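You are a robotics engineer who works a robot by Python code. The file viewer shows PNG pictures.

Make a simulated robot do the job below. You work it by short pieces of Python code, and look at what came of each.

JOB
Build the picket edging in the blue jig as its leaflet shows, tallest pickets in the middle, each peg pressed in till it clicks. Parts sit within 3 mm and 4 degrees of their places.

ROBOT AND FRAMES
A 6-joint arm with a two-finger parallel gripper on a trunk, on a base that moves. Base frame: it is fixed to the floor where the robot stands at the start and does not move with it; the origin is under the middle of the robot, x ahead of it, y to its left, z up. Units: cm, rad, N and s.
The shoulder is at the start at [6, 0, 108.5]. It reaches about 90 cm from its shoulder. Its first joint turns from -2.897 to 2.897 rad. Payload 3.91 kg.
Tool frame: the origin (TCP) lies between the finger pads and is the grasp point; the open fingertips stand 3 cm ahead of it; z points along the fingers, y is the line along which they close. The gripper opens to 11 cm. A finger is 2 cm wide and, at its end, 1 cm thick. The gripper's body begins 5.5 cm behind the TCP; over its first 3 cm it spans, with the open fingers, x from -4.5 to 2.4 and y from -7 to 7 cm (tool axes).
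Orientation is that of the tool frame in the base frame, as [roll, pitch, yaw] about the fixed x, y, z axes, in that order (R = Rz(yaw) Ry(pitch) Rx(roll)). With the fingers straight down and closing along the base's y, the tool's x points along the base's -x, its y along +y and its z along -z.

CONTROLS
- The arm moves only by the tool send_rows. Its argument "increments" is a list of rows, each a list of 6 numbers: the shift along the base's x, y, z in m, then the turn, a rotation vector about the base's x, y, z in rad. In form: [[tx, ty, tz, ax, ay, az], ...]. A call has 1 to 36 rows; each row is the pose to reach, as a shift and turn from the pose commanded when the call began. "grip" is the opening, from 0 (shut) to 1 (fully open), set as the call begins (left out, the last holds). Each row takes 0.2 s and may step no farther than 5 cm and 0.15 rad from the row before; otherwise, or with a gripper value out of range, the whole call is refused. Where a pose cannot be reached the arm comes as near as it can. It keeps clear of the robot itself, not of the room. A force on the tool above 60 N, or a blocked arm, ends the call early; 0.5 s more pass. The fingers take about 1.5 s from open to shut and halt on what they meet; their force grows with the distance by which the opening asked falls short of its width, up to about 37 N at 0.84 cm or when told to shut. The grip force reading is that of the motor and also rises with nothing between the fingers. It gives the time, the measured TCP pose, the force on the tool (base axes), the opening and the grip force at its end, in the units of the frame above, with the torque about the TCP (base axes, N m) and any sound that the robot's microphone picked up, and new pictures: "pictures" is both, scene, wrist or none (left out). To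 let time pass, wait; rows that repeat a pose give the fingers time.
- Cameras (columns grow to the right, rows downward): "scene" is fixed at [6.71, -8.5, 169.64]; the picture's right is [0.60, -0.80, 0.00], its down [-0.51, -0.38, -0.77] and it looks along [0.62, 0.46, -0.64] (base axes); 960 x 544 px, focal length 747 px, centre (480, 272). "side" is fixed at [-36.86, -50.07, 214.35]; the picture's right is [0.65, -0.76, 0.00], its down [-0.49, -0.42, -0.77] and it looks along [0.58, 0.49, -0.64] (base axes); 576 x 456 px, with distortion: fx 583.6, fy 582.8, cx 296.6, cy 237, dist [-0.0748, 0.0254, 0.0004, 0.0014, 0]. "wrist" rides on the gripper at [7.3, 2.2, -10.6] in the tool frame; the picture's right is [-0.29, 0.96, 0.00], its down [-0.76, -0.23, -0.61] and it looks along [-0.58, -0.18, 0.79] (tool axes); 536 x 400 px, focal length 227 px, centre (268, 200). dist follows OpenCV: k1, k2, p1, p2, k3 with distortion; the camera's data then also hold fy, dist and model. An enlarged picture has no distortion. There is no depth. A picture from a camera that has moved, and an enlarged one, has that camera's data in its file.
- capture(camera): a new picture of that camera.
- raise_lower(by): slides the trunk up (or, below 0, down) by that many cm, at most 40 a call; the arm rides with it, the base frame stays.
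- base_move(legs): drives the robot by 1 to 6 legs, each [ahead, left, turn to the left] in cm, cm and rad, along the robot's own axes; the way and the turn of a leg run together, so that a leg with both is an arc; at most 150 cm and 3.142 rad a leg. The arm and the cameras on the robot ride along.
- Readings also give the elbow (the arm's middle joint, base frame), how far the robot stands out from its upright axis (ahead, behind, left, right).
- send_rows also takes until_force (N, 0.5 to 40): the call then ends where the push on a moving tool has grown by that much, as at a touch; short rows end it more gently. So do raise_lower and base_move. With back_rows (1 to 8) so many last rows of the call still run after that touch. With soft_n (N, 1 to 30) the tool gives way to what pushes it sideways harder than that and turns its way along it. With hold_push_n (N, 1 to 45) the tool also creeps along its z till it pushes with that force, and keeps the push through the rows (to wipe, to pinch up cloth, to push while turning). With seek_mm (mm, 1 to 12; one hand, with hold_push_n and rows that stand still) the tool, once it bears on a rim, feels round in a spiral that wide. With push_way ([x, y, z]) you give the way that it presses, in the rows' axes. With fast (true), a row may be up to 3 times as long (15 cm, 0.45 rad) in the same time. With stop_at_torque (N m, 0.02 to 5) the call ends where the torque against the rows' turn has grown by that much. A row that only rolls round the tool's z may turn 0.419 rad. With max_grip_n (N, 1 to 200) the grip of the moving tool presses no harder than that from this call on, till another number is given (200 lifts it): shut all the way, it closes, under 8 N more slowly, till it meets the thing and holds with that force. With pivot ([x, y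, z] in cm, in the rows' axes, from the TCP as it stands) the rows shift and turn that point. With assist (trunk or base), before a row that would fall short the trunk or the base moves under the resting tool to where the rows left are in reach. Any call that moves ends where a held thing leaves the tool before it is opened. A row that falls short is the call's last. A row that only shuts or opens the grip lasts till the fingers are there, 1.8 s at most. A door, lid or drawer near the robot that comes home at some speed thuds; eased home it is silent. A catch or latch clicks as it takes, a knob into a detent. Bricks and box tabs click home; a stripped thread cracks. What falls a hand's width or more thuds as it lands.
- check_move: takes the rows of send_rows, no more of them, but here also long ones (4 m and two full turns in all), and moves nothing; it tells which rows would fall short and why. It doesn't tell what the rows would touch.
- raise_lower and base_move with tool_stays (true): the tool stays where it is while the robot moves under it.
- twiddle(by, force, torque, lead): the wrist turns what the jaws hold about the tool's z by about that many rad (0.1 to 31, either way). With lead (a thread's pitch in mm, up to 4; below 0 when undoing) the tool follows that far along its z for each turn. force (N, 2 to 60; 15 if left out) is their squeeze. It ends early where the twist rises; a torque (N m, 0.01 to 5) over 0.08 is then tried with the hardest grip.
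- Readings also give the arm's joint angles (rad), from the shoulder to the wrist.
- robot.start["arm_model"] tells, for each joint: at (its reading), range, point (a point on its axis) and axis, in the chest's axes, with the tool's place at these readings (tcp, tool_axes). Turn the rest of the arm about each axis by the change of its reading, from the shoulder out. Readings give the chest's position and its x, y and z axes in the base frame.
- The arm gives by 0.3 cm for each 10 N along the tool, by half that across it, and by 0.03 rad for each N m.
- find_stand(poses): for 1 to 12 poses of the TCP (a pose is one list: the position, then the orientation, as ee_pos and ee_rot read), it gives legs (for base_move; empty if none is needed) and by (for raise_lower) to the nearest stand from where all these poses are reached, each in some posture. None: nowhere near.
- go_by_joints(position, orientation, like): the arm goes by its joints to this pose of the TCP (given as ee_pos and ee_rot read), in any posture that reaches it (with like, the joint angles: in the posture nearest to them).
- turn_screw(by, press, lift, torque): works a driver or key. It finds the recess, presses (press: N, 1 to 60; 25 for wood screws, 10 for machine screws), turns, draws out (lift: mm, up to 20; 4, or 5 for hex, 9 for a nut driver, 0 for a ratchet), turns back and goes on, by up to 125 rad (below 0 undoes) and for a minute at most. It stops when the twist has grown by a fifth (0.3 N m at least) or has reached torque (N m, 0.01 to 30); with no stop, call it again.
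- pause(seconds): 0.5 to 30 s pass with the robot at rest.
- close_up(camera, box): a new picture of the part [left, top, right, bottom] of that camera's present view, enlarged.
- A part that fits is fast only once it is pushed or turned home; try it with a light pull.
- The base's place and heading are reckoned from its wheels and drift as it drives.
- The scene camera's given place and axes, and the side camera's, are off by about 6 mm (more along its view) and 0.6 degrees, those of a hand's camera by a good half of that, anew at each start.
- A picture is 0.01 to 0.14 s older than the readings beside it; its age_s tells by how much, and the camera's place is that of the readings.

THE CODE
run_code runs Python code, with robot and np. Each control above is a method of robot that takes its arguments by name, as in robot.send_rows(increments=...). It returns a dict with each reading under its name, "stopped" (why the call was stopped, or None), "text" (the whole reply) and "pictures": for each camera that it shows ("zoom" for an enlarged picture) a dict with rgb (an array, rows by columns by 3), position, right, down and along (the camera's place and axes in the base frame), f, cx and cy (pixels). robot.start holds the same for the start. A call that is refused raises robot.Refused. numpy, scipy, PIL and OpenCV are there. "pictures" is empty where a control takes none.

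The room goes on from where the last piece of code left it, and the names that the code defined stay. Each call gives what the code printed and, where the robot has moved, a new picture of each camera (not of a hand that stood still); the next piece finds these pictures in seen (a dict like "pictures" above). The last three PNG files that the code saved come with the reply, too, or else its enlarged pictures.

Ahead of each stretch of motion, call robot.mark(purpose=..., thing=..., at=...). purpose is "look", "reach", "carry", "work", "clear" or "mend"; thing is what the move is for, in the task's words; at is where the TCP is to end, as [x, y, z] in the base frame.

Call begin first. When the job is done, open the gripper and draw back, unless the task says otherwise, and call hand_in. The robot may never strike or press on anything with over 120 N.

Request:
begin()

```text
The code runs in /workdir/runs/start0.
time_s: 0.0
ee_pos: [39.73, 0.43, 116.42]
ee_rot: [-3.141, 0.001, -3.141]
contact_force: [0.3, 0.6, -0.2]
torque: [0.02, 0.04, -0.02]
finger_gap: 10.97
grasp_force: 0.1
joint angles: [-0.012, 0.108, 0.0, 1.613, 0.0, 1.421, 0.012]
elbow: [6.8, -0.09, 144.87]
trunk travel left (down, up): [-52.5, 6.5]
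robot x, y, heading: [0.27, 0.27, 0.003]
stands out: [44.3, 29.6, 29.6, 29.6]
chest position: [-0.03, 0.18, 108.47]
chest axes: [[1.0, 0.0, -0.0003], [0.0, 1.0, -0.0005], [0.0003, 0.0005, 1.0]]
at 0 s; pictures: scene, wrist, side
```

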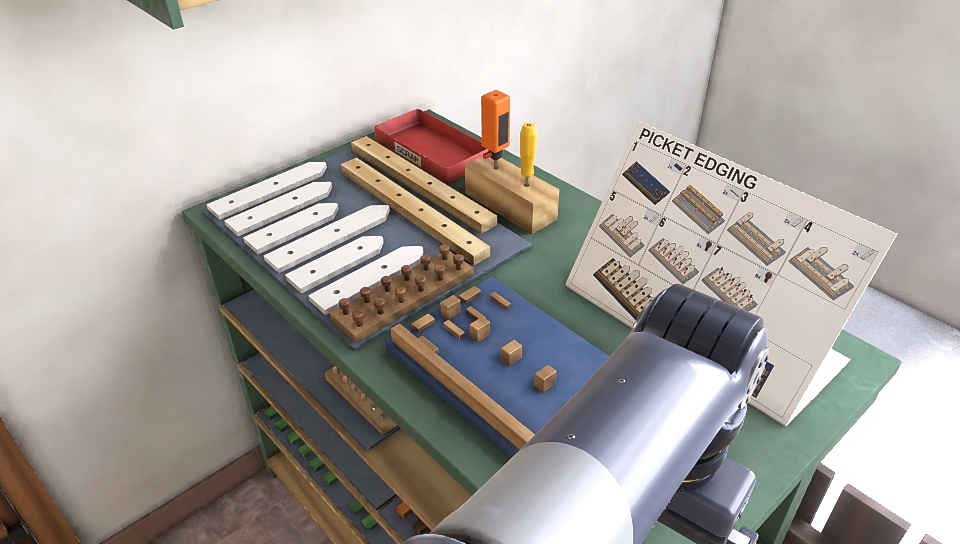

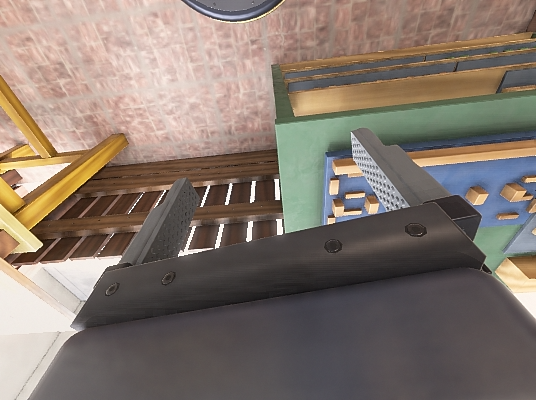

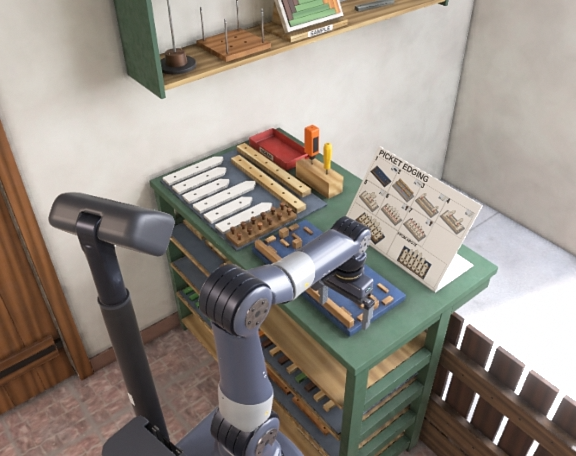

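```python
from PIL import Image
print(robot.start.keys())
print(robot.start['arm_model'])
for k,v in robot.start['pictures'].items():
    print(k,{a:b for a,b in v.items() if a!='rgb'})
def cu(cam,box,name=None):
    r=robot.close_up(camera=cam,box=box)
    p=r['pictures']['zoom']
    if name: Image.fromarray(p['rgb']).save(name)
    return p
z=cu('scene',[560,110,900,430],'a.png'); print({a:b for a,b in z.items() if a!='rgb'},z['rgb'].shape)
z=cu('side',[345,135,495,300],'b.png')
z=cu('scene',[190,120,540,360],'c.png')
```

```text
dict_keys(['stopped', 'text', 'time_s', 'ee_pos', 'ee_rot', 'contact_force', 'torque', 'finger_gap', 'grasp_force', 'joint angles', 'elbow', 'trunk travel left (down, up)', 'robot x, y, heading', 'stands out', 'chest position', 'chest axes', 'pictures', 'arm_model'])
{'at': [-0.01274, 0.10891, 0.0, 1.61199, 0.0007, 1.42035, 0.01239], 'range': [[-2.86234, 2.86234], [-1.46608, 2.05949], [0.0, 0.0], [0.03491, 2.6529], [-2.86234, 2.86234], [-2.00713, 2.00713], [-3.00197, 3.00197]], 'point': [[5.98, -0.04, -16.55], [5.97, -0.05, 0.02], [7.16, -0.04, 10.87], [6.93, -0.06, 36.53], [17.12, 0.08, 31.96], [39.71, 0.37, 28.55], [39.71, 0.38, 21.55]], 'axis': [[0.0003, 0.0005, -1.0], [-0.0128, 0.9999, 0.0005], [0.0, 0.0, 0.0], [-0.0128, 0.9999, 0.0005], [0.9887, 0.0127, -0.1492], [-0.0127, 0.9999, 0.0012], [0.0006, 0.0012, -1.0]], 'slides': [False, False, False, False, False, False, False], 'tcp': [39.72, 0.39, 8.05], 'tool_axes': [[-1.0, -0.0003, -0.0006], [-0.0003, 1.0, 0.0012], [0.0006, 0.0012, -1.0]]}
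scene {'position': array([  6.71,  -8.5 , 169.64]), 'right': array([ 0.5968, -0.8024,  0.    ]), 'down': array([-0.5144, -0.3826, -0.7675]), 'along': array([ 0.6158,  0.458 , -0.6411]), 'f': 747.3, 'cx': 480.0, 'cy': 272.0, 'age_s': 0.085}
wrist {'position': array([ 32.5 ,   2.68, 127.13]), 'right': array([ 2.877e-01,  9.577e-01, -5.000e-04]), 'down': array([ 0.7613, -0.2285,  0.6068]), 'along': array([ 0.581 , -0.1749, -0.7948]), 'f': 226.6, 'cx': 268.0, 'cy': 200.0, 'age_s': 0.086}
side {'position': array([-36.86, -50.07, 214.35]), 'right': array([ 0.6466, -0.7628,  0.    ]), 'down': array([-0.4909, -0.4161, -0.7655]), 'along': array([ 0.5839,  0.4949, -0.6435]), 'f': 583.6, 'cx': 296.6, 'cy': 237.0, 'fy': 582.8, 'dist': array([-0.0748,  0.0254,  0.0004,  0.0014,  0.    ]), 'model': 'radial', 'age_s': 0.091}
{'position': array([  6.71,  -8.5 , 169.64]), 'right': array([ 0.5968, -0.8024,  0.    ]), 'down': array([-0.5144, -0.3826, -0.7675]), 'along': array([ 0.6158,  0.458 , -0.6411]), 'f': 1270.4, 'cx': 144.0, 'cy': 275.4, 'age_s': 0.085} (544, 960, 3)
at 0 s; pictures: a.png, b.png, c.png
```

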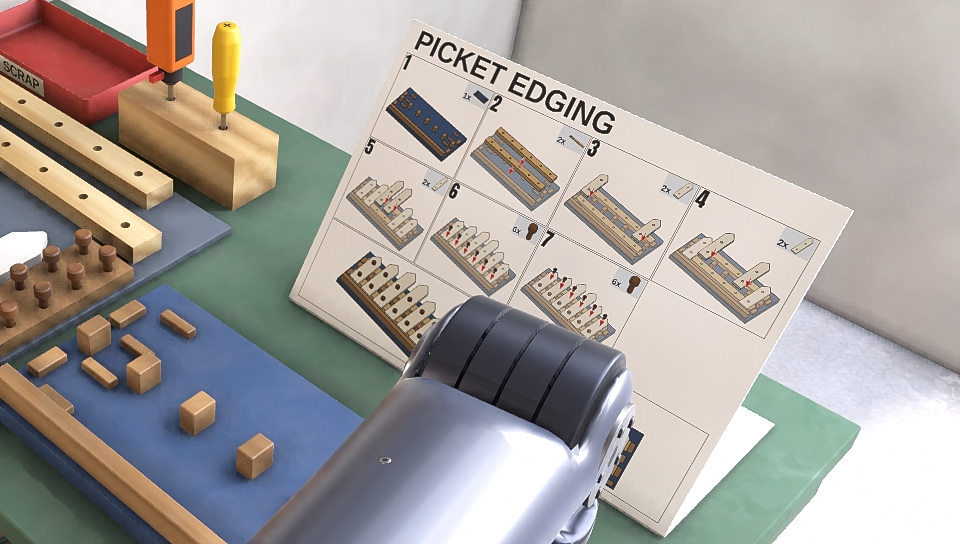

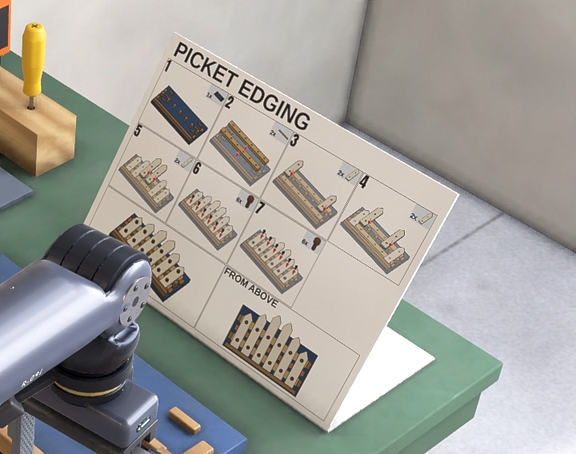

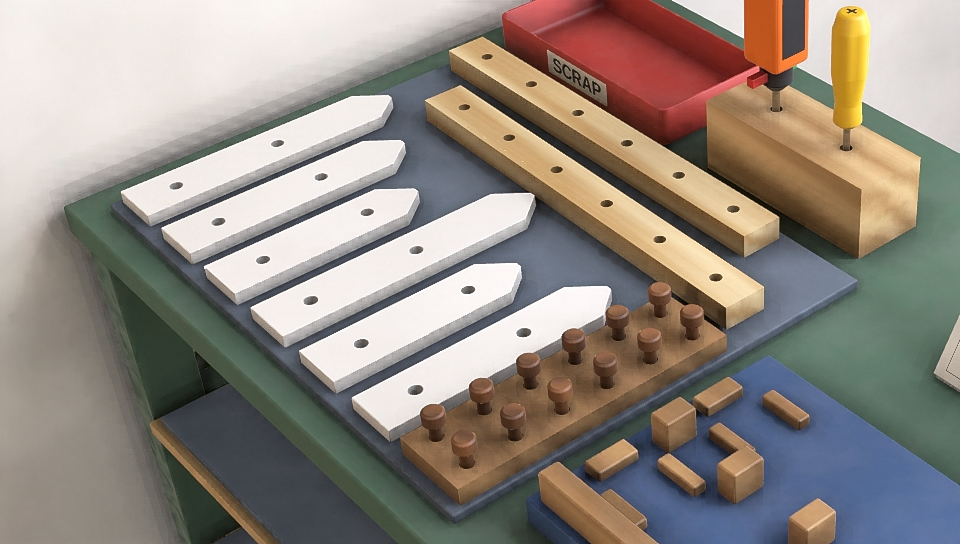

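```python
z=cu('scene',[600,140,760,230],'a.png')
z=cu('scene',[720,200,880,310],'b.png')
z=cu('scene',[590,200,770,320],'c.png')
```

```text
at 0 s; pictures: a.png, b.png, c.png
```

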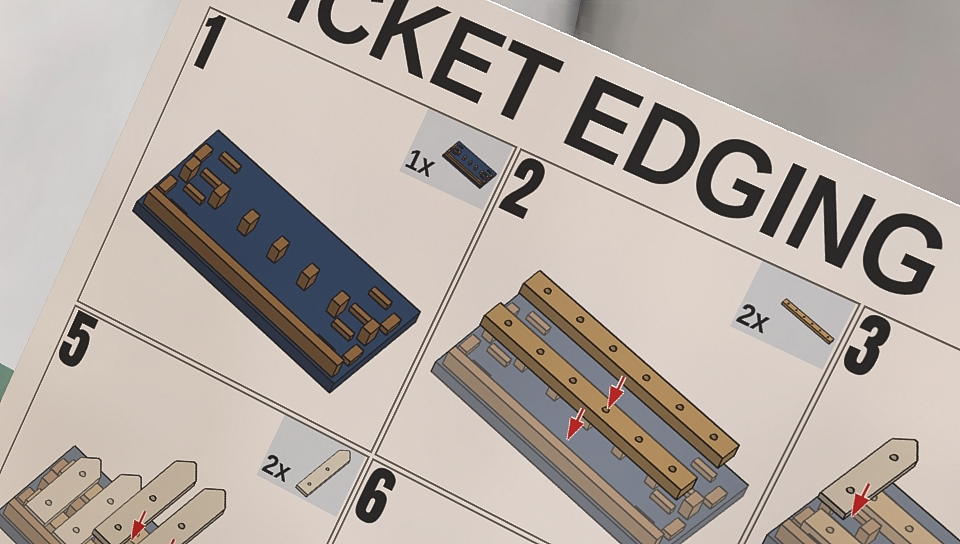

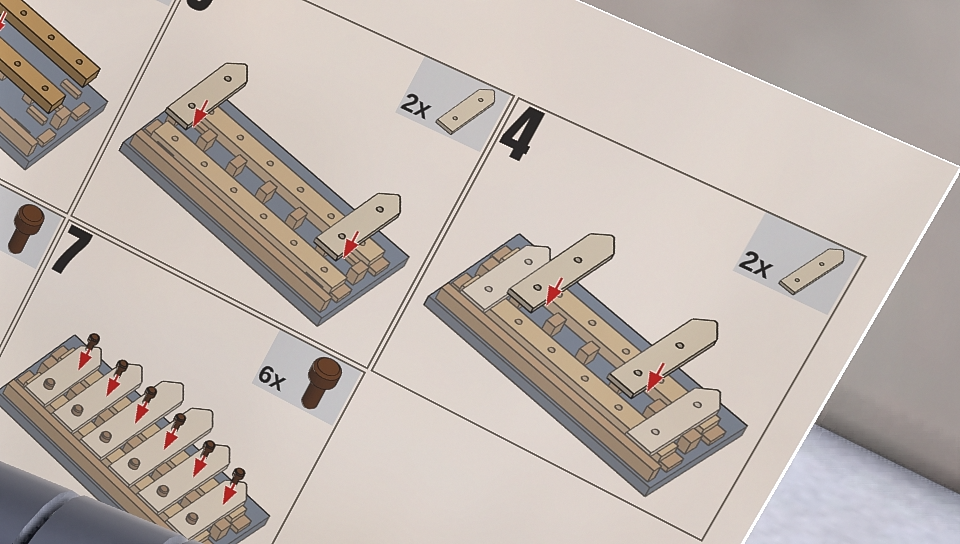

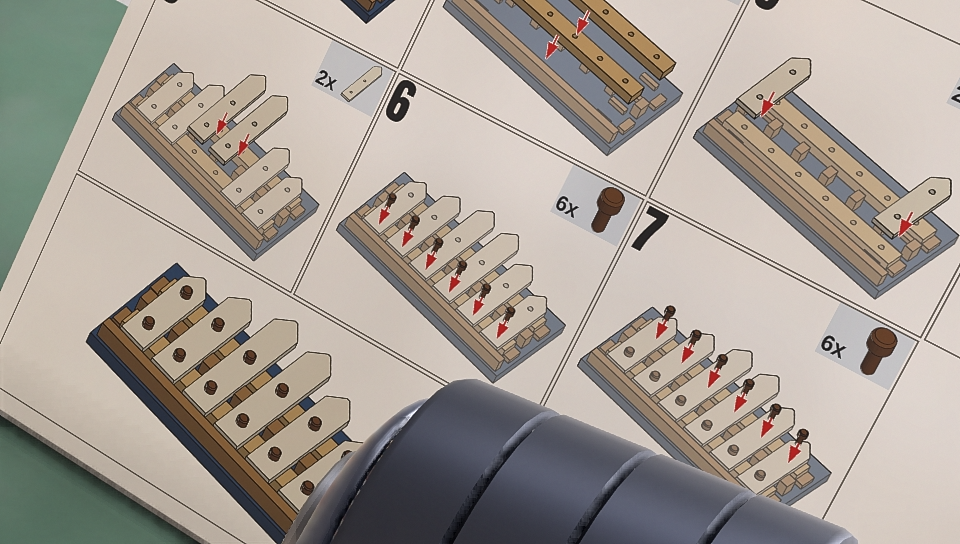

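```python
z=cu('side',[385,225,465,290],'a.png')
z=cu('side',[245,215,415,345],'b.png')
z=cu('side',[155,130,335,260],'c.png')
```

```text
at 0 s; pictures: a.png, b.png, c.png
```

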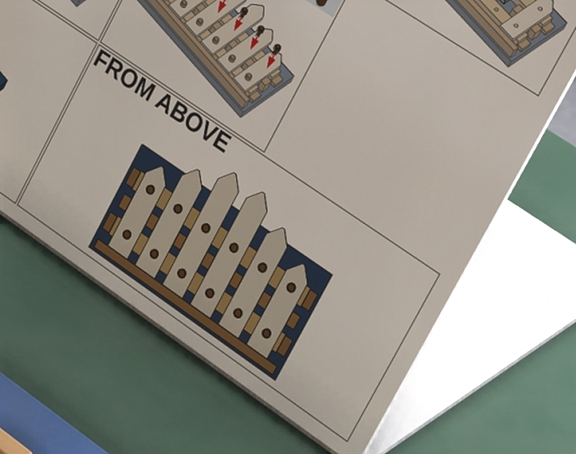

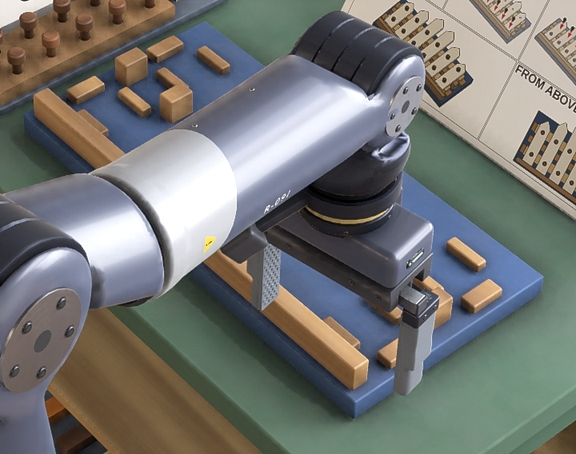

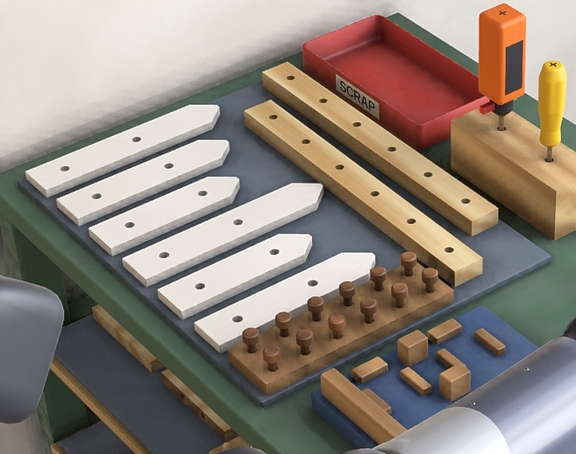

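```python
import pickle, cv2
from scipy.spatial.transform import Rotation as Rot
from scipy.optimize import least_squares
np.set_printoptions(precision=3,suppress=True,linewidth=160)
PICS={}
def cu(cam,box,name=None,save=True):
    r=robot.close_up(camera=cam,box=[float(b) for b in box])
    p=r['pictures']['zoom']; p['cam']=cam
    for k in ('ee_pos','ee_rot'):
        if k in r: p[k]=r[k]
    if name:
        PICS[name]=p
        if save: Image.fromarray(p['rgb']).save(name+'.png')
    return p
def ray(p,u,v):
    d=np.array(p['along'])+np.array(p['right'])*(u-p['cx'])/p['f']+np.array(p['down'])*(v-p['cy'])/p['f']
    return np.array(p['position'],float),d/np.linalg.norm(d)
def onz(p,u,v,z):
    o,d=ray(p,u,v); return o+d*(z-o[2])/d[2]
def proj(p,X):
    X=np.array(X,float)-p['position']; w=X@np.array(p['along'])
    return np.stack([p['cx']+p['f']*(X@np.array(p['right']))/w,p['cy']+p['f']*(X@np.array(p['down']))/w],-1)
def tri(obs):
    A=np.zeros((3,3));b=np.zeros(3);rs=[]
    for p,u,v in obs:
        o,d=ray(p,u,v);M=np.eye(3)-np.outer(d,d);A+=M;b+=M@o;rs.append((o,M))
    X=np.linalg.solve(A,b)
    return X,[round(float(np.linalg.norm(M@(X-o))),3) for o,M in rs]
r=robot.close_up(camera='wrist',box=[420,130,536,250]); print(r.keys())
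p=cu('wrist',[420,130,536,250],'w0a'); print(p['rgb'].shape,p['f'])
p=cu('wrist',[310,130,430,240],'w0b')
p=cu('scene',[380,270,580,400],'s0a')
```

```text
dict_keys(['stopped', 'text', '3.33 times; it has an f, cx and cy of its own', 'pictures'])
(400, 536, 3) 755.4
at 0 s; pictures: w0a.png, w0b.png, s0a.png
```

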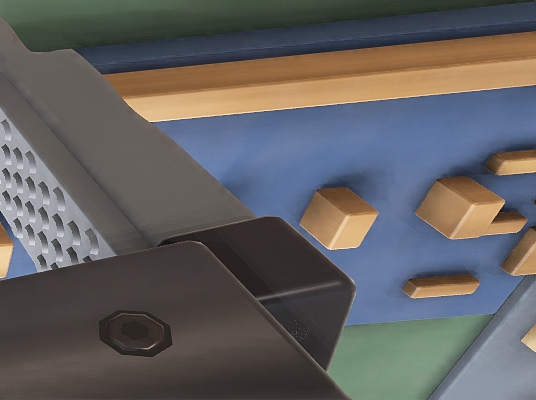

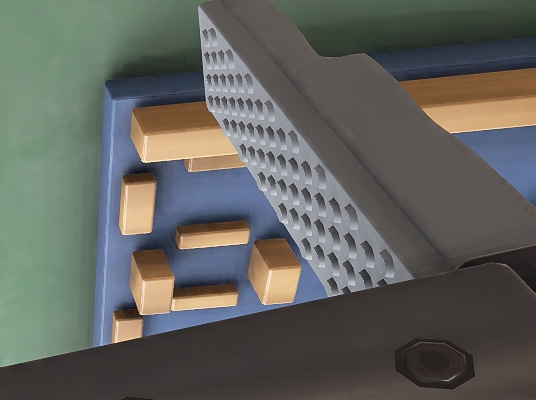

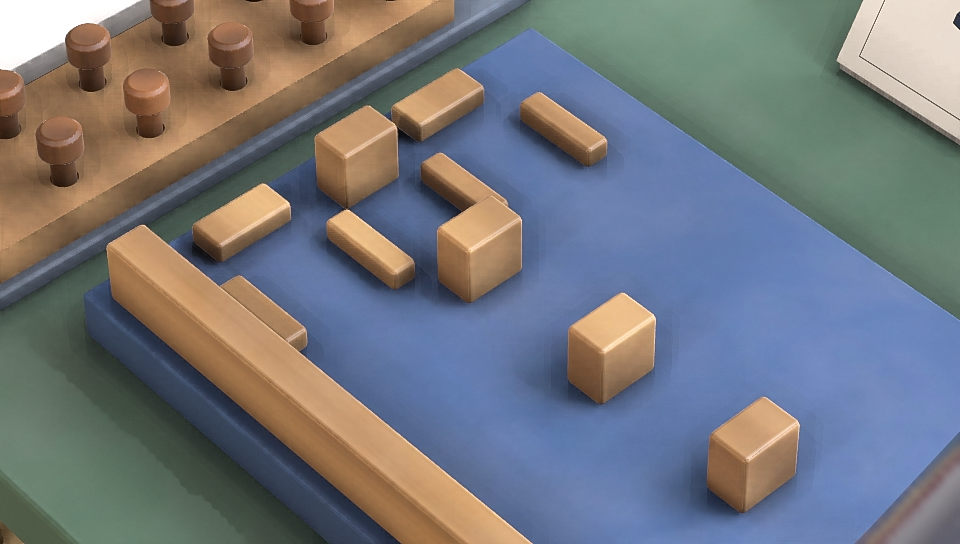

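```python
P=PICS
print(tri([(P['s0a'],533,29),(P['w0a'],493,314)]))
print(tri([(P['s0a'],479,219),(P['w0a'],478,218)]))
print(tri([(P['s0a'],612,321),(P['w0a'],354,231)]))
print(tri([(P['s0a'],563,120),(P['w0a'],445,290)]))
p=cu('scene',[195,150,355,240],'s0b')
p=cu('scene',[255,195,435,320],'s0c')
p=cu('scene',[320,240,480,345],'s0d')
```

```text
(array([80.742, 44.81 , 92.018]), [0.694, 0.694])
(array([68.854, 38.433, 94.648]), [0.65, 0.65])
(array([67.164, 31.671, 95.257]), [0.592, 0.592])
(array([76.503, 40.352, 92.793]), [0.658, 0.658])
at 0 s; pictures: s0b.png, s0c.png, s0d.png
```

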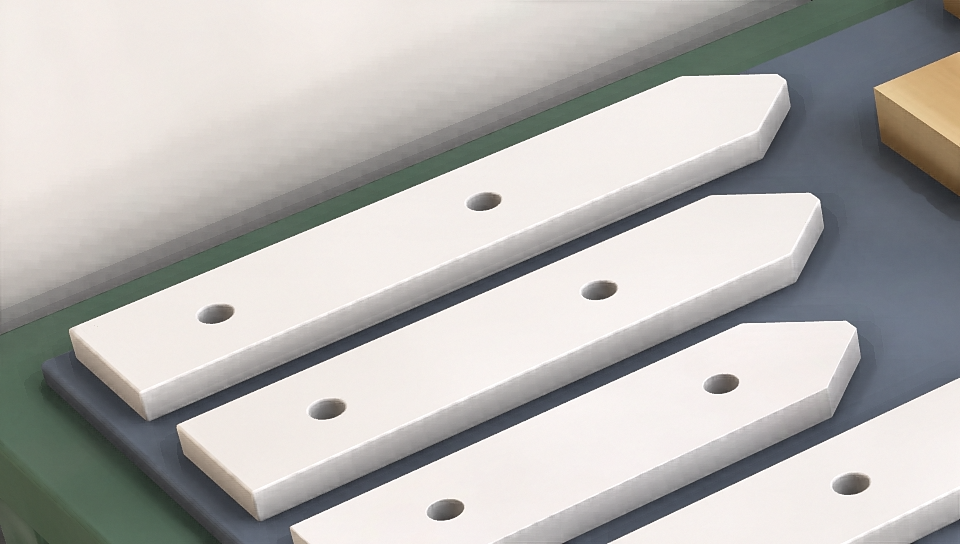

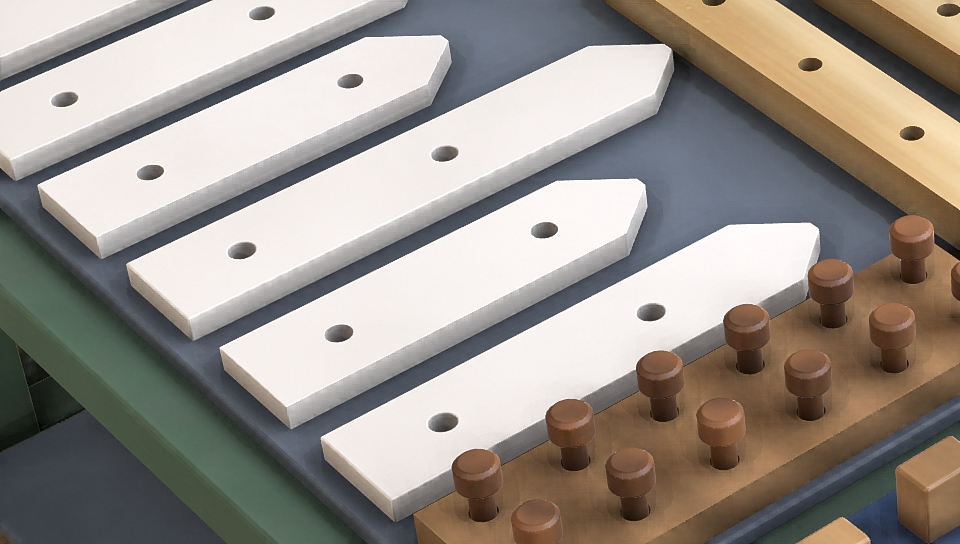

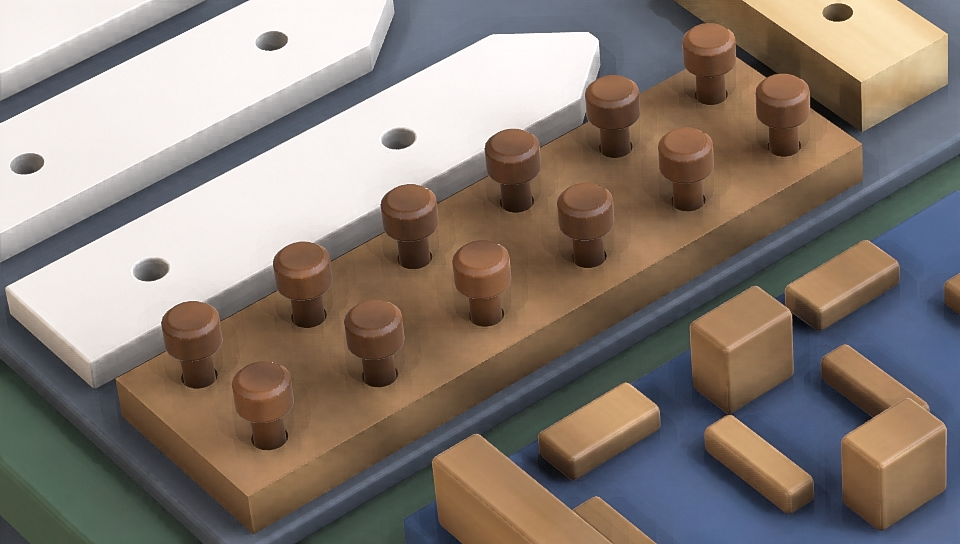

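```python
p=cu('scene',[330,130,510,270],'s0e')
S=robot.start['pictures']['scene']
for n,(u,v) in dict(tFL=(183,213),tBL=(430,111),tBR=(899,362),mat1=(204,207),mat2=(356,349),mat3=(531,244),leafL=(567,285),leafR=(787,424)).items():
    print(n,onz(S,u,v,90))
print('pickets')
for n,pts in [('s0b',[(70,328),(145,391),(216,313),(484,201),(783,77)]),('s0b',[(178,425),(255,491),(327,408),(599,290),(816,196)]),('s0c',[(39,185),(100,235),(150,172),(350,80),(446,38)]),('s0c',[(128,263),(191,316),(242,250),(444,153),(668,46)]),('s0c',[(221,347),(288,403),(338,333),(544,230),(642,181)]),('s0c',[(322,437),(392,497),(443,422),(651,312),(815,225)])]:
    print([onz(P[n],u,v,91.6)[:2].round(1).tolist() for u,v in pts])
print('pegs')
for u,v in [(198,377),(308,317),(414,258),(517,201),(616,146),(712,94),(269,438),(379,375),(486,315),(589,257),(688,200),(785,145)]:
    print(onz(P['s0d'],u,v,92.4))
print('jig')
for u,v in [(533,29),(85,296)]: print(onz(P['s0a'],u,v,92))
for u,v in [(357,130),(479,219),(612,321),(754,425),(108,245),(144,226)]: print(onz(P['s0a'],u,v,94.8))
for u,v in [(438,93),(242,210),(563,120),(371,238),(264,305),(462,180)]: print(onz(P['s0a'],u,v,92.9))
```

```text
tFL [ 64.224 102.227  90.   ]
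tBL [121.662  90.955  90.   ]
tBR [103.171 -12.623  90.   ]
mat1 [ 67.739 100.715  90.   ]
mat2 [57.995 52.511 90.   ]
mat3 [94.603 45.809 90.   ]
leafL [89.012 35.056 90.   ]
leafR [82.268 -3.451 90.   ]
pickets
[[67.3, 98.8], [66.6, 94.3], [70.5, 95.9], [79.6, 94.1], [90.5, 91.9]]
[[66.1, 92.1], [65.3, 87.7], [69.3, 89.3], [78.4, 87.4], [86.1, 85.9]]
[[64.8, 85.5], [64.1, 81.0], [68.0, 82.6], [77.2, 80.8], [81.7, 79.8]]
[[63.6, 78.8], [62.9, 74.4], [66.8, 75.9], [75.9, 74.1], [86.8, 72.0]]
[[62.3, 72.2], [61.6, 67.8], [65.5, 69.3], [74.6, 67.4], [79.2, 66.5]]
[[61.0, 65.4], [60.3, 61.1], [64.2, 62.5], [73.4, 60.7], [81.2, 59.2]]
pegs
[61.039 57.262 92.4  ]
[64.871 56.486 92.4  ]
[68.735 55.748 92.4  ]
[72.611 54.996 92.4  ]
[76.474 54.254 92.4  ]
[80.296 53.467 92.4  ]
[60.409 53.813 92.4  ]
[64.257 53.078 92.4  ]
[68.096 52.299 92.4  ]
[71.929 51.529 92.4  ]
[75.789 50.802 92.4  ]
[79.671 50.038 92.4  ]
jig
[81.511 44.595 92.   ]
[60.505 48.683 92.   ]
[70.55  44.448 94.8  ]
[69.47  38.221 94.8  ]
[68.179 31.732 94.8  ]
[67.074 25.402 94.8  ]
[60.861 47.644 94.8  ]
[62.302 47.276 94.8  ]
[75.566 44.652 92.9  ]
[66.408 46.44  92.9  ]
[77.112 40.064 92.9  ]
[68.022 41.88  92.9  ]
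[63.23 42.79 92.9 ]
[72.321 41.104 92.9  ]
at 0 s; pictures: s0e.png
```

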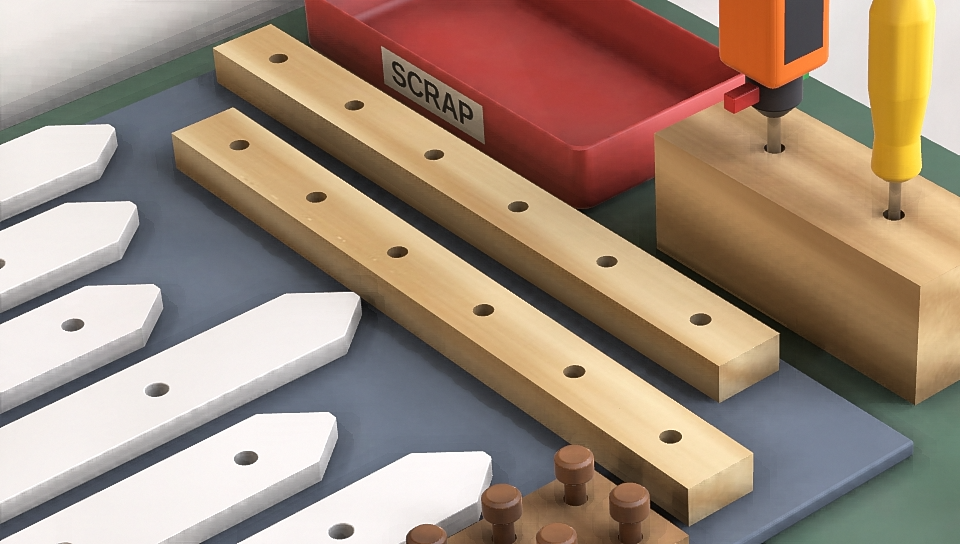

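```python
th=np.radians(-11.0)
def AB(X,th=th):
    X=np.array(X,float);return np.array([X[0]*np.cos(th)+X[1]*np.sin(th),-X[0]*np.sin(th)+X[1]*np.cos(th),X[2]])
SD=robot.start['pictures']['side']
def undist(p,u,v):
    K=np.array([[p['f'],0,p['cx']],[0,p['fy'],p['cy']],[0,0,1]])
    x=cv2.undistortPoints(np.array([[[u,v]]],float),K,np.array(p['dist']))[0,0]
    return x[0]*p['f']+p['cx'],x[1]*p['f']+p['cy']
for n,(u,v,z) in dict(tFL=(183,213,90),tBL=(430,111,90),tBR=(899,362,90),front=(470,490,90),base1=(90,540,0),base2=(262,468,0),leg=(272,476,0)).items():
    print(n,AB(onz(S,u,v,z)))
for n,(u,v,z) in dict(tFL=(150,180,90),tFR=(357,367,90),tBR=(497,268,90),base1=(92,372,0),base2=(20,410,0)).items():
    print('side',n,AB(onz(SD,*undist(SD,u,v),z)))
X,e=tri([(S,176,28),(SD,*undist(SD,162,97))]);print('shelf',AB(X),e)
X,e=tri([(S,641,122),(SD,*undist(SD,381,145))]);print('leafTL',AB(X),e)
X,e=tri([(S,897,234),(SD,*undist(SD,483,206))]);print('leafTR',AB(X),e)
X,e=tri([(S,496,93),(SD,*undist(SD,312,126))]);print('driver',AB(X),e)
print('rails')
for u,v in [(239,145),(316,197),(397,252),(483,310),(574,371),(670,437),(278,58),(354,105),(434,154),(518,206),(607,261),(700,319),(172,133),(233,108),(689,490),(753,453),(214,48),(272,25),(719,366),(779,334)]:
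    print(AB(onz(P['s0e'],u,v,92.4)))
print('jig')
for u,v in [(533,29),(85,296)]: print(AB(onz(P['s0a'],u,v,92)))
for u,v in [(357,130),(479,219),(612,321),(754,425),(108,245),(144,226)]: print(AB(onz(P['s0a'],u,v,94.8)))
for u,v in [(438,93),(242,210),(563,120),(371,238),(264,305),(462,180)]: print(AB(onz(P['s0a'],u,v,92.9)))
print('tray',[AB(onz(P['s0e'],u,v,93.5)) for u,v in [(580,150),(745,78)]],'block',[AB(onz(P['s0e'],u,v,90)) for u,v in [(657,250),(915,403)]])
p=cu('side',[300,270,390,340],'sd0a')
```

```text
tFL [ 43.538 112.604  90.   ]
tBL [102.072 112.498  90.   ]
tBR [103.684   7.295  90.   ]
front [43.306 33.255 90.   ]
base1 [  3.868 131.565   0.   ]
base2 [ 46.117 121.696   0.   ]
leg [ 46.8   117.643   0.   ]
side tFL [ 43.642 119.961  90.   ]
side tFR [45.032  7.882 90.   ]
side tBR [105.457   8.126  90.   ]
side base1 [  1.167 126.55    0.   ]
side base2 [-32.094 126.953   0.   ]
shelf [ 56.352 126.252 117.547] [0.335, 0.335]
leafTL [ 98.343  54.788 113.437] [1.524, 1.524]
leafTR [ 96.838  13.231 114.407] [0.793, 0.793]
driver [100.292  91.055 104.183] [1.687, 1.687]
rails
[ 74.358 100.558  92.4  ]
[74.37  94.137 92.4  ]
[74.367 87.701 92.4  ]
[74.384 81.248 92.4  ]
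[74.419 74.804 92.4  ]
[74.376 68.287 92.4  ]
[ 80.796 106.183  92.4  ]
[80.895 99.757 92.4  ]
[81.022 93.348 92.4  ]
[81.119 86.907 92.4  ]
[81.221 80.431 92.4  ]
[81.294 73.979 92.4  ]
[ 72.53  103.751  92.4  ]
[ 76.179 103.663  92.4  ]
[72.516 64.983 92.4  ]
[76.275 65.022 92.4  ]
[ 78.923 109.279  92.4  ]
[ 82.578 109.194  92.4  ]
[79.479 70.703 92.4  ]
[83.163 70.678 92.4  ]
jig
[71.504 59.329 92.   ]
[50.104 59.333 92.   ]
[60.772 57.093 94.8  ]
[60.901 50.774 94.8  ]
[60.871 44.158 94.8  ]
[60.995 37.733 94.8  ]
[50.652 58.381 94.8  ]
[52.136 58.295 94.8  ]
[65.658 58.251 92.9  ]
[56.327 58.258 92.9  ]
[68.051 54.042 92.9  ]
[58.781 54.09  92.9  ]
[53.903 54.068 92.9  ]
[63.15  54.148 92.9  ]
tray [array([85.501, 87.384, 93.5  ]), array([96.13 , 86.951, 93.5  ])] block [array([85.916, 82.225, 90.   ]), array([86.371, 64.999, 90.   ])]
at 0 s; pictures: sd0a.png
```

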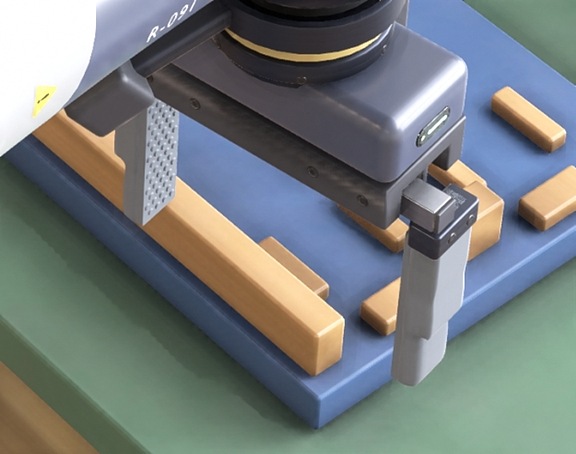

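```python
p=cu('side',[100,0,300,120],'sd0b')
p=cu('side',[0,140,260,456],'sd0c')
p=cu('scene',[0,0,480,272],'s0f')
tv=np.array([-np.sin(th),np.cos(th),0]);nv=np.array([np.cos(th),np.sin(th),0])
def onb(p,u,v,b):
    o,d=ray(p,u,v);return o+d*(b-o@tv)/(d@tv)
for b in (120,124,128):
    X=onb(SD,*undist(SD,130,75),b);print(b,AB(X),AB(onz(SD,*undist(SD,162,97),X[2])),AB(onz(S,176,28,X[2])))
```

```text
120 [ 43.555 120.    132.354] [ 44.031  98.637 132.354] [ 42.346  88.022 132.354]
124 [ 45.149 124.    130.493] [ 45.635 102.152 130.493] [ 44.05   92.769 130.493]
128 [ 46.742 128.    128.631] [ 47.239 105.667 128.631] [ 45.755  97.516 128.631]
at 0 s; pictures: sd0b.png, sd0c.png, s0f.png
```

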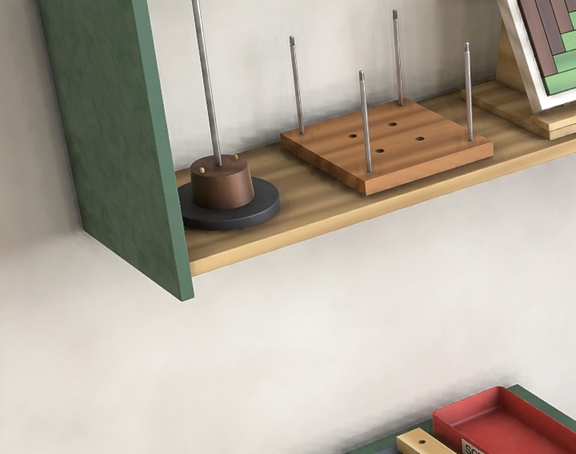

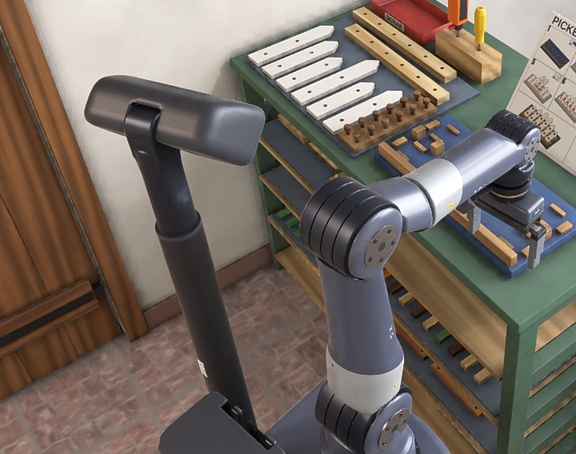

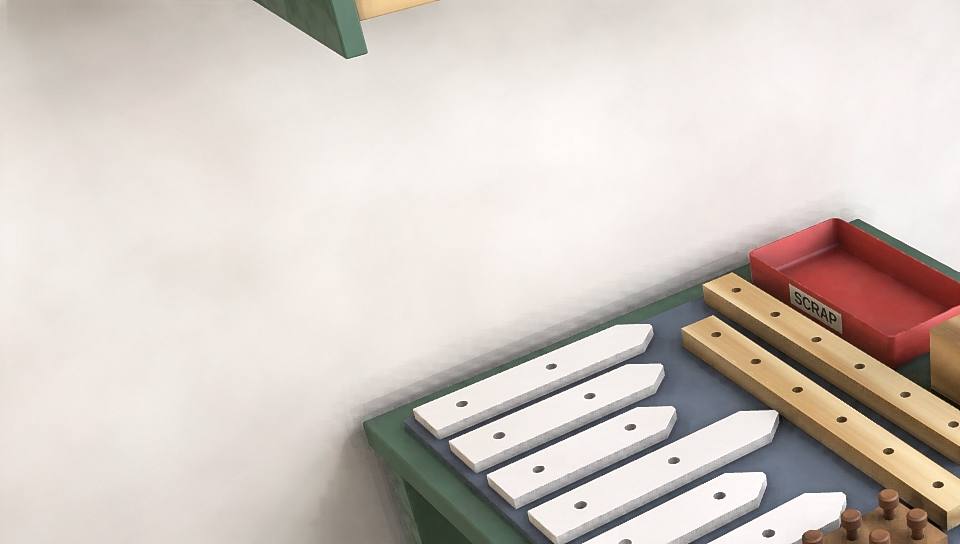

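```python
k=0
for x0 in (180,320,460):
    for y0 in (110,185,260,335):
        cu('scene',[x0,y0,x0+160,y0+90.67],f'S0_{x0}_{y0}',save=False)
for x0 in (140,230,320):
    for y0 in (120,190,260):
        cu('side',[x0,y0,x0+96,y0+76],f'D0_{x0}_{y0}',save=False)
def W(a,b,z,th=th):
    return np.array([a*np.cos(th)-b*np.sin(th),a*np.sin(th)+b*np.cos(th),z])
tgt=W(12.5,67.5,0);print(tgt)
robot.mark(purpose='reach',thing='rails and pickets on the bench',at=[64.6,64.0,116.4])
r=robot.base_move(legs=[[float(tgt[0]-0.27+0.2),float(tgt[1]-0.27-0.07),0.0]])
print(r['text'])
for k,v in r['pictures'].items():
    print(k,{a:b for a,b in v.items() if a!='rgb'})
```

```text
[25.15  63.875  0.   ]
time_s: 3.8
ee_pos: [65.11, 64.29, 116.46]
ee_rot: [3.141, -0.002, 3.131]
contact_force: [-0.3, 0.0, 0.0]
torque: [0.0, 0.0, 0.01]
finger_gap: 10.97
grasp_force: 0.1
joint angles: [-0.012, 0.108, 0.0, 1.613, 0.0, 1.421, 0.012]
elbow: [32.28, 64.18, 145.12]
trunk travel left (down, up): [-52.5, 6.5]
robot x, y, heading: [25.66, 64.38, -0.005]
stands out: [44.3, 29.6, 29.6, 29.6]
chest position: [25.45, 64.22, 108.41]
chest axes: [[0.9999, -0.0101, -0.0002], [0.0101, 0.9999, -0.0001], [0.0002, 0.0001, 1.0]]
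scene {'position': array([  6.71,  -8.5 , 169.64]), 'right': array([ 0.597, -0.802,  0.   ]), 'down': array([-0.514, -0.383, -0.767]), 'along': array([ 0.616,  0.458, -0.641]), 'f': 747.3, 'cx': 480.0, 'cy': 272.0, 'age_s': 0.094}
at 4 s; pictures: scene, wrist, side, 041_zoom.png, 042_zoom.png, 043_zoom.png
```

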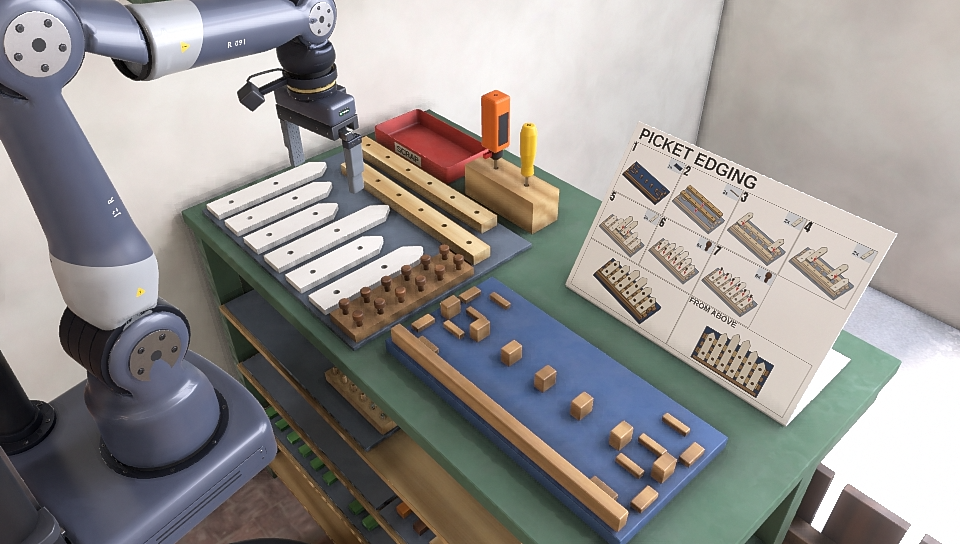

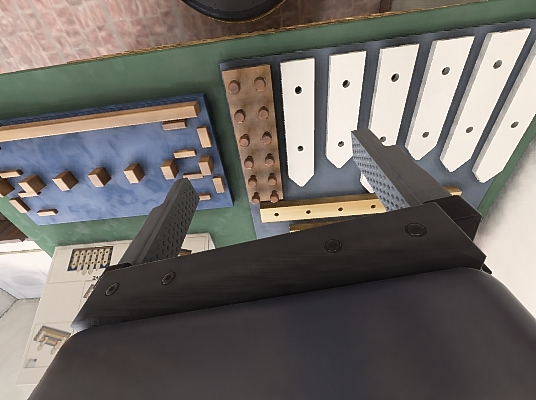

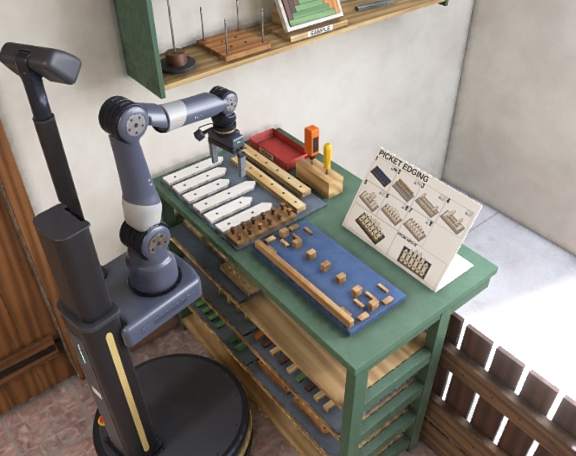

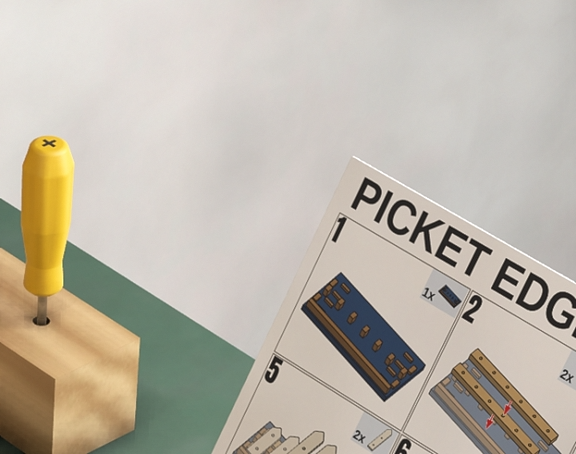

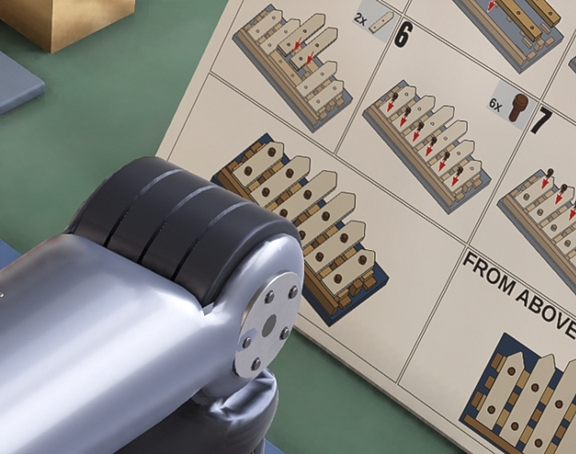

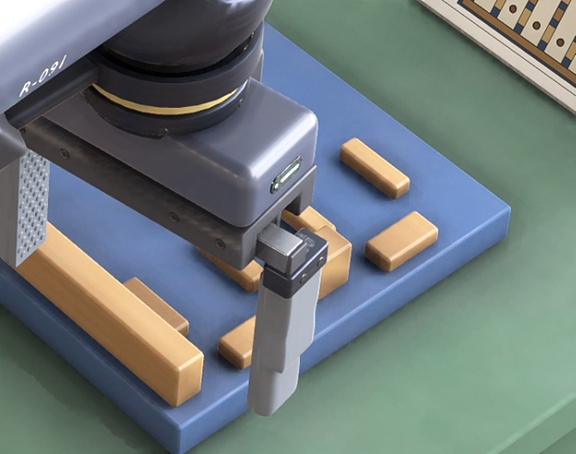

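```python
import time
SZ={'scene':(960,544),'wrist':(536,400),'side':(576,456)}
def mosaic(cam,box,Z=6,name=None):
    Wd,Hd=SZ[cam]; tw,thh=Wd/Z,Hd/Z
    base=robot.capture(camera=cam)['pictures'][cam]
    x0,y0,x1,y1=box
    nx=int(np.ceil((x1-x0)/(tw-2)));ny=int(np.ceil((y1-y0)/(thh-2)))
    xs=np.linspace(x0,max(x0,x1-tw),nx);ys=np.linspace(y0,max(y0,y1-thh),ny)
    tiles=[]
    for y in ys:
        for x in xs:
            x=min(np.floor(x),np.floor(Wd-tw));y=min(np.floor(y),np.floor(Hd-thh))
            tiles.append(robot.close_up(camera=cam,box=[float(x),float(y),float(x+tw),float(y+thh)])['pictures']['zoom'])
    f=tiles[0]['f'];cx=max(t['cx'] for t in tiles);cy=max(t['cy'] for t in tiles)
    Wm=int(round(cx-min(t['cx'] for t in tiles)))+Wd;Hm=int(round(cy-min(t['cy'] for t in tiles)))+Hd
    M=np.zeros((Hm,Wm,3),np.uint8);err=0
    for t in tiles:
        ox,oy=cx-t['cx'],cy-t['cy'];err=max(err,abs(ox-round(ox)),abs(oy-round(oy)),abs(t['f']-f))
        ox,oy=int(round(ox)),int(round(oy));M[oy:oy+Hd,ox:ox+Wd]=t['rgb']
    p={k:tiles[0][k] for k in ('position','right','down','along')};p.update(f=f,cx=cx,cy=cy,rgb=M,cam=cam,err=err,n=len(tiles))
    if name:PICS[name]=p
    return p
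def show(p,name,box=None,scale=1.0):
    im=p['rgb'] if isinstance(p,dict) else p
    if box is not None: im=im[box[1]:box[3],box[0]:box[2]]
    if scale!=1: im=cv2.resize(im,None,fx=scale,fy=scale,interpolation=cv2.INTER_AREA if scale<1 else cv2.INTER_CUBIC)
    Image.fromarray(im).save(name+'.png')
t0=time.time()
R1=r
w=mosaic('wrist',[0,0,536,260],6,'W1');print(w['err'],w['n'],w['f'],w['cx'],w['cy'],w['rgb'].shape,time.time()-t0)
s=mosaic('scene',[190,120,740,544],6,'S1');print(s['err'],s['n'],s['f'],s['cx'],s['cy'],s['rgb'].shape,time.time()-t0)
show(w,'a',scale=0.5);show(s,'b',scale=0.45)
print(repr(w['position']),repr(w['right']),repr(w['down']),repr(w['along']),r['ee_pos'],r['ee_rot'])
```

```text
0.5 35 1359.0 1607.2 1199.4 (1557, 3210, 3) 10.678971290588379
0.5 20 4482.2 1739.5 911.7 (2541, 3299, 3) 22.92637348175049
array([ 57.84,  66.43, 127.06]) array([ 0.3  ,  0.954, -0.001]) array([ 0.758, -0.237,  0.608]) array([ 0.58 , -0.183, -0.794]) [65.11, 64.29, 116.46] [3.141, -0.002, 3.131]
at 4 s; pictures: a.png, b.png
```

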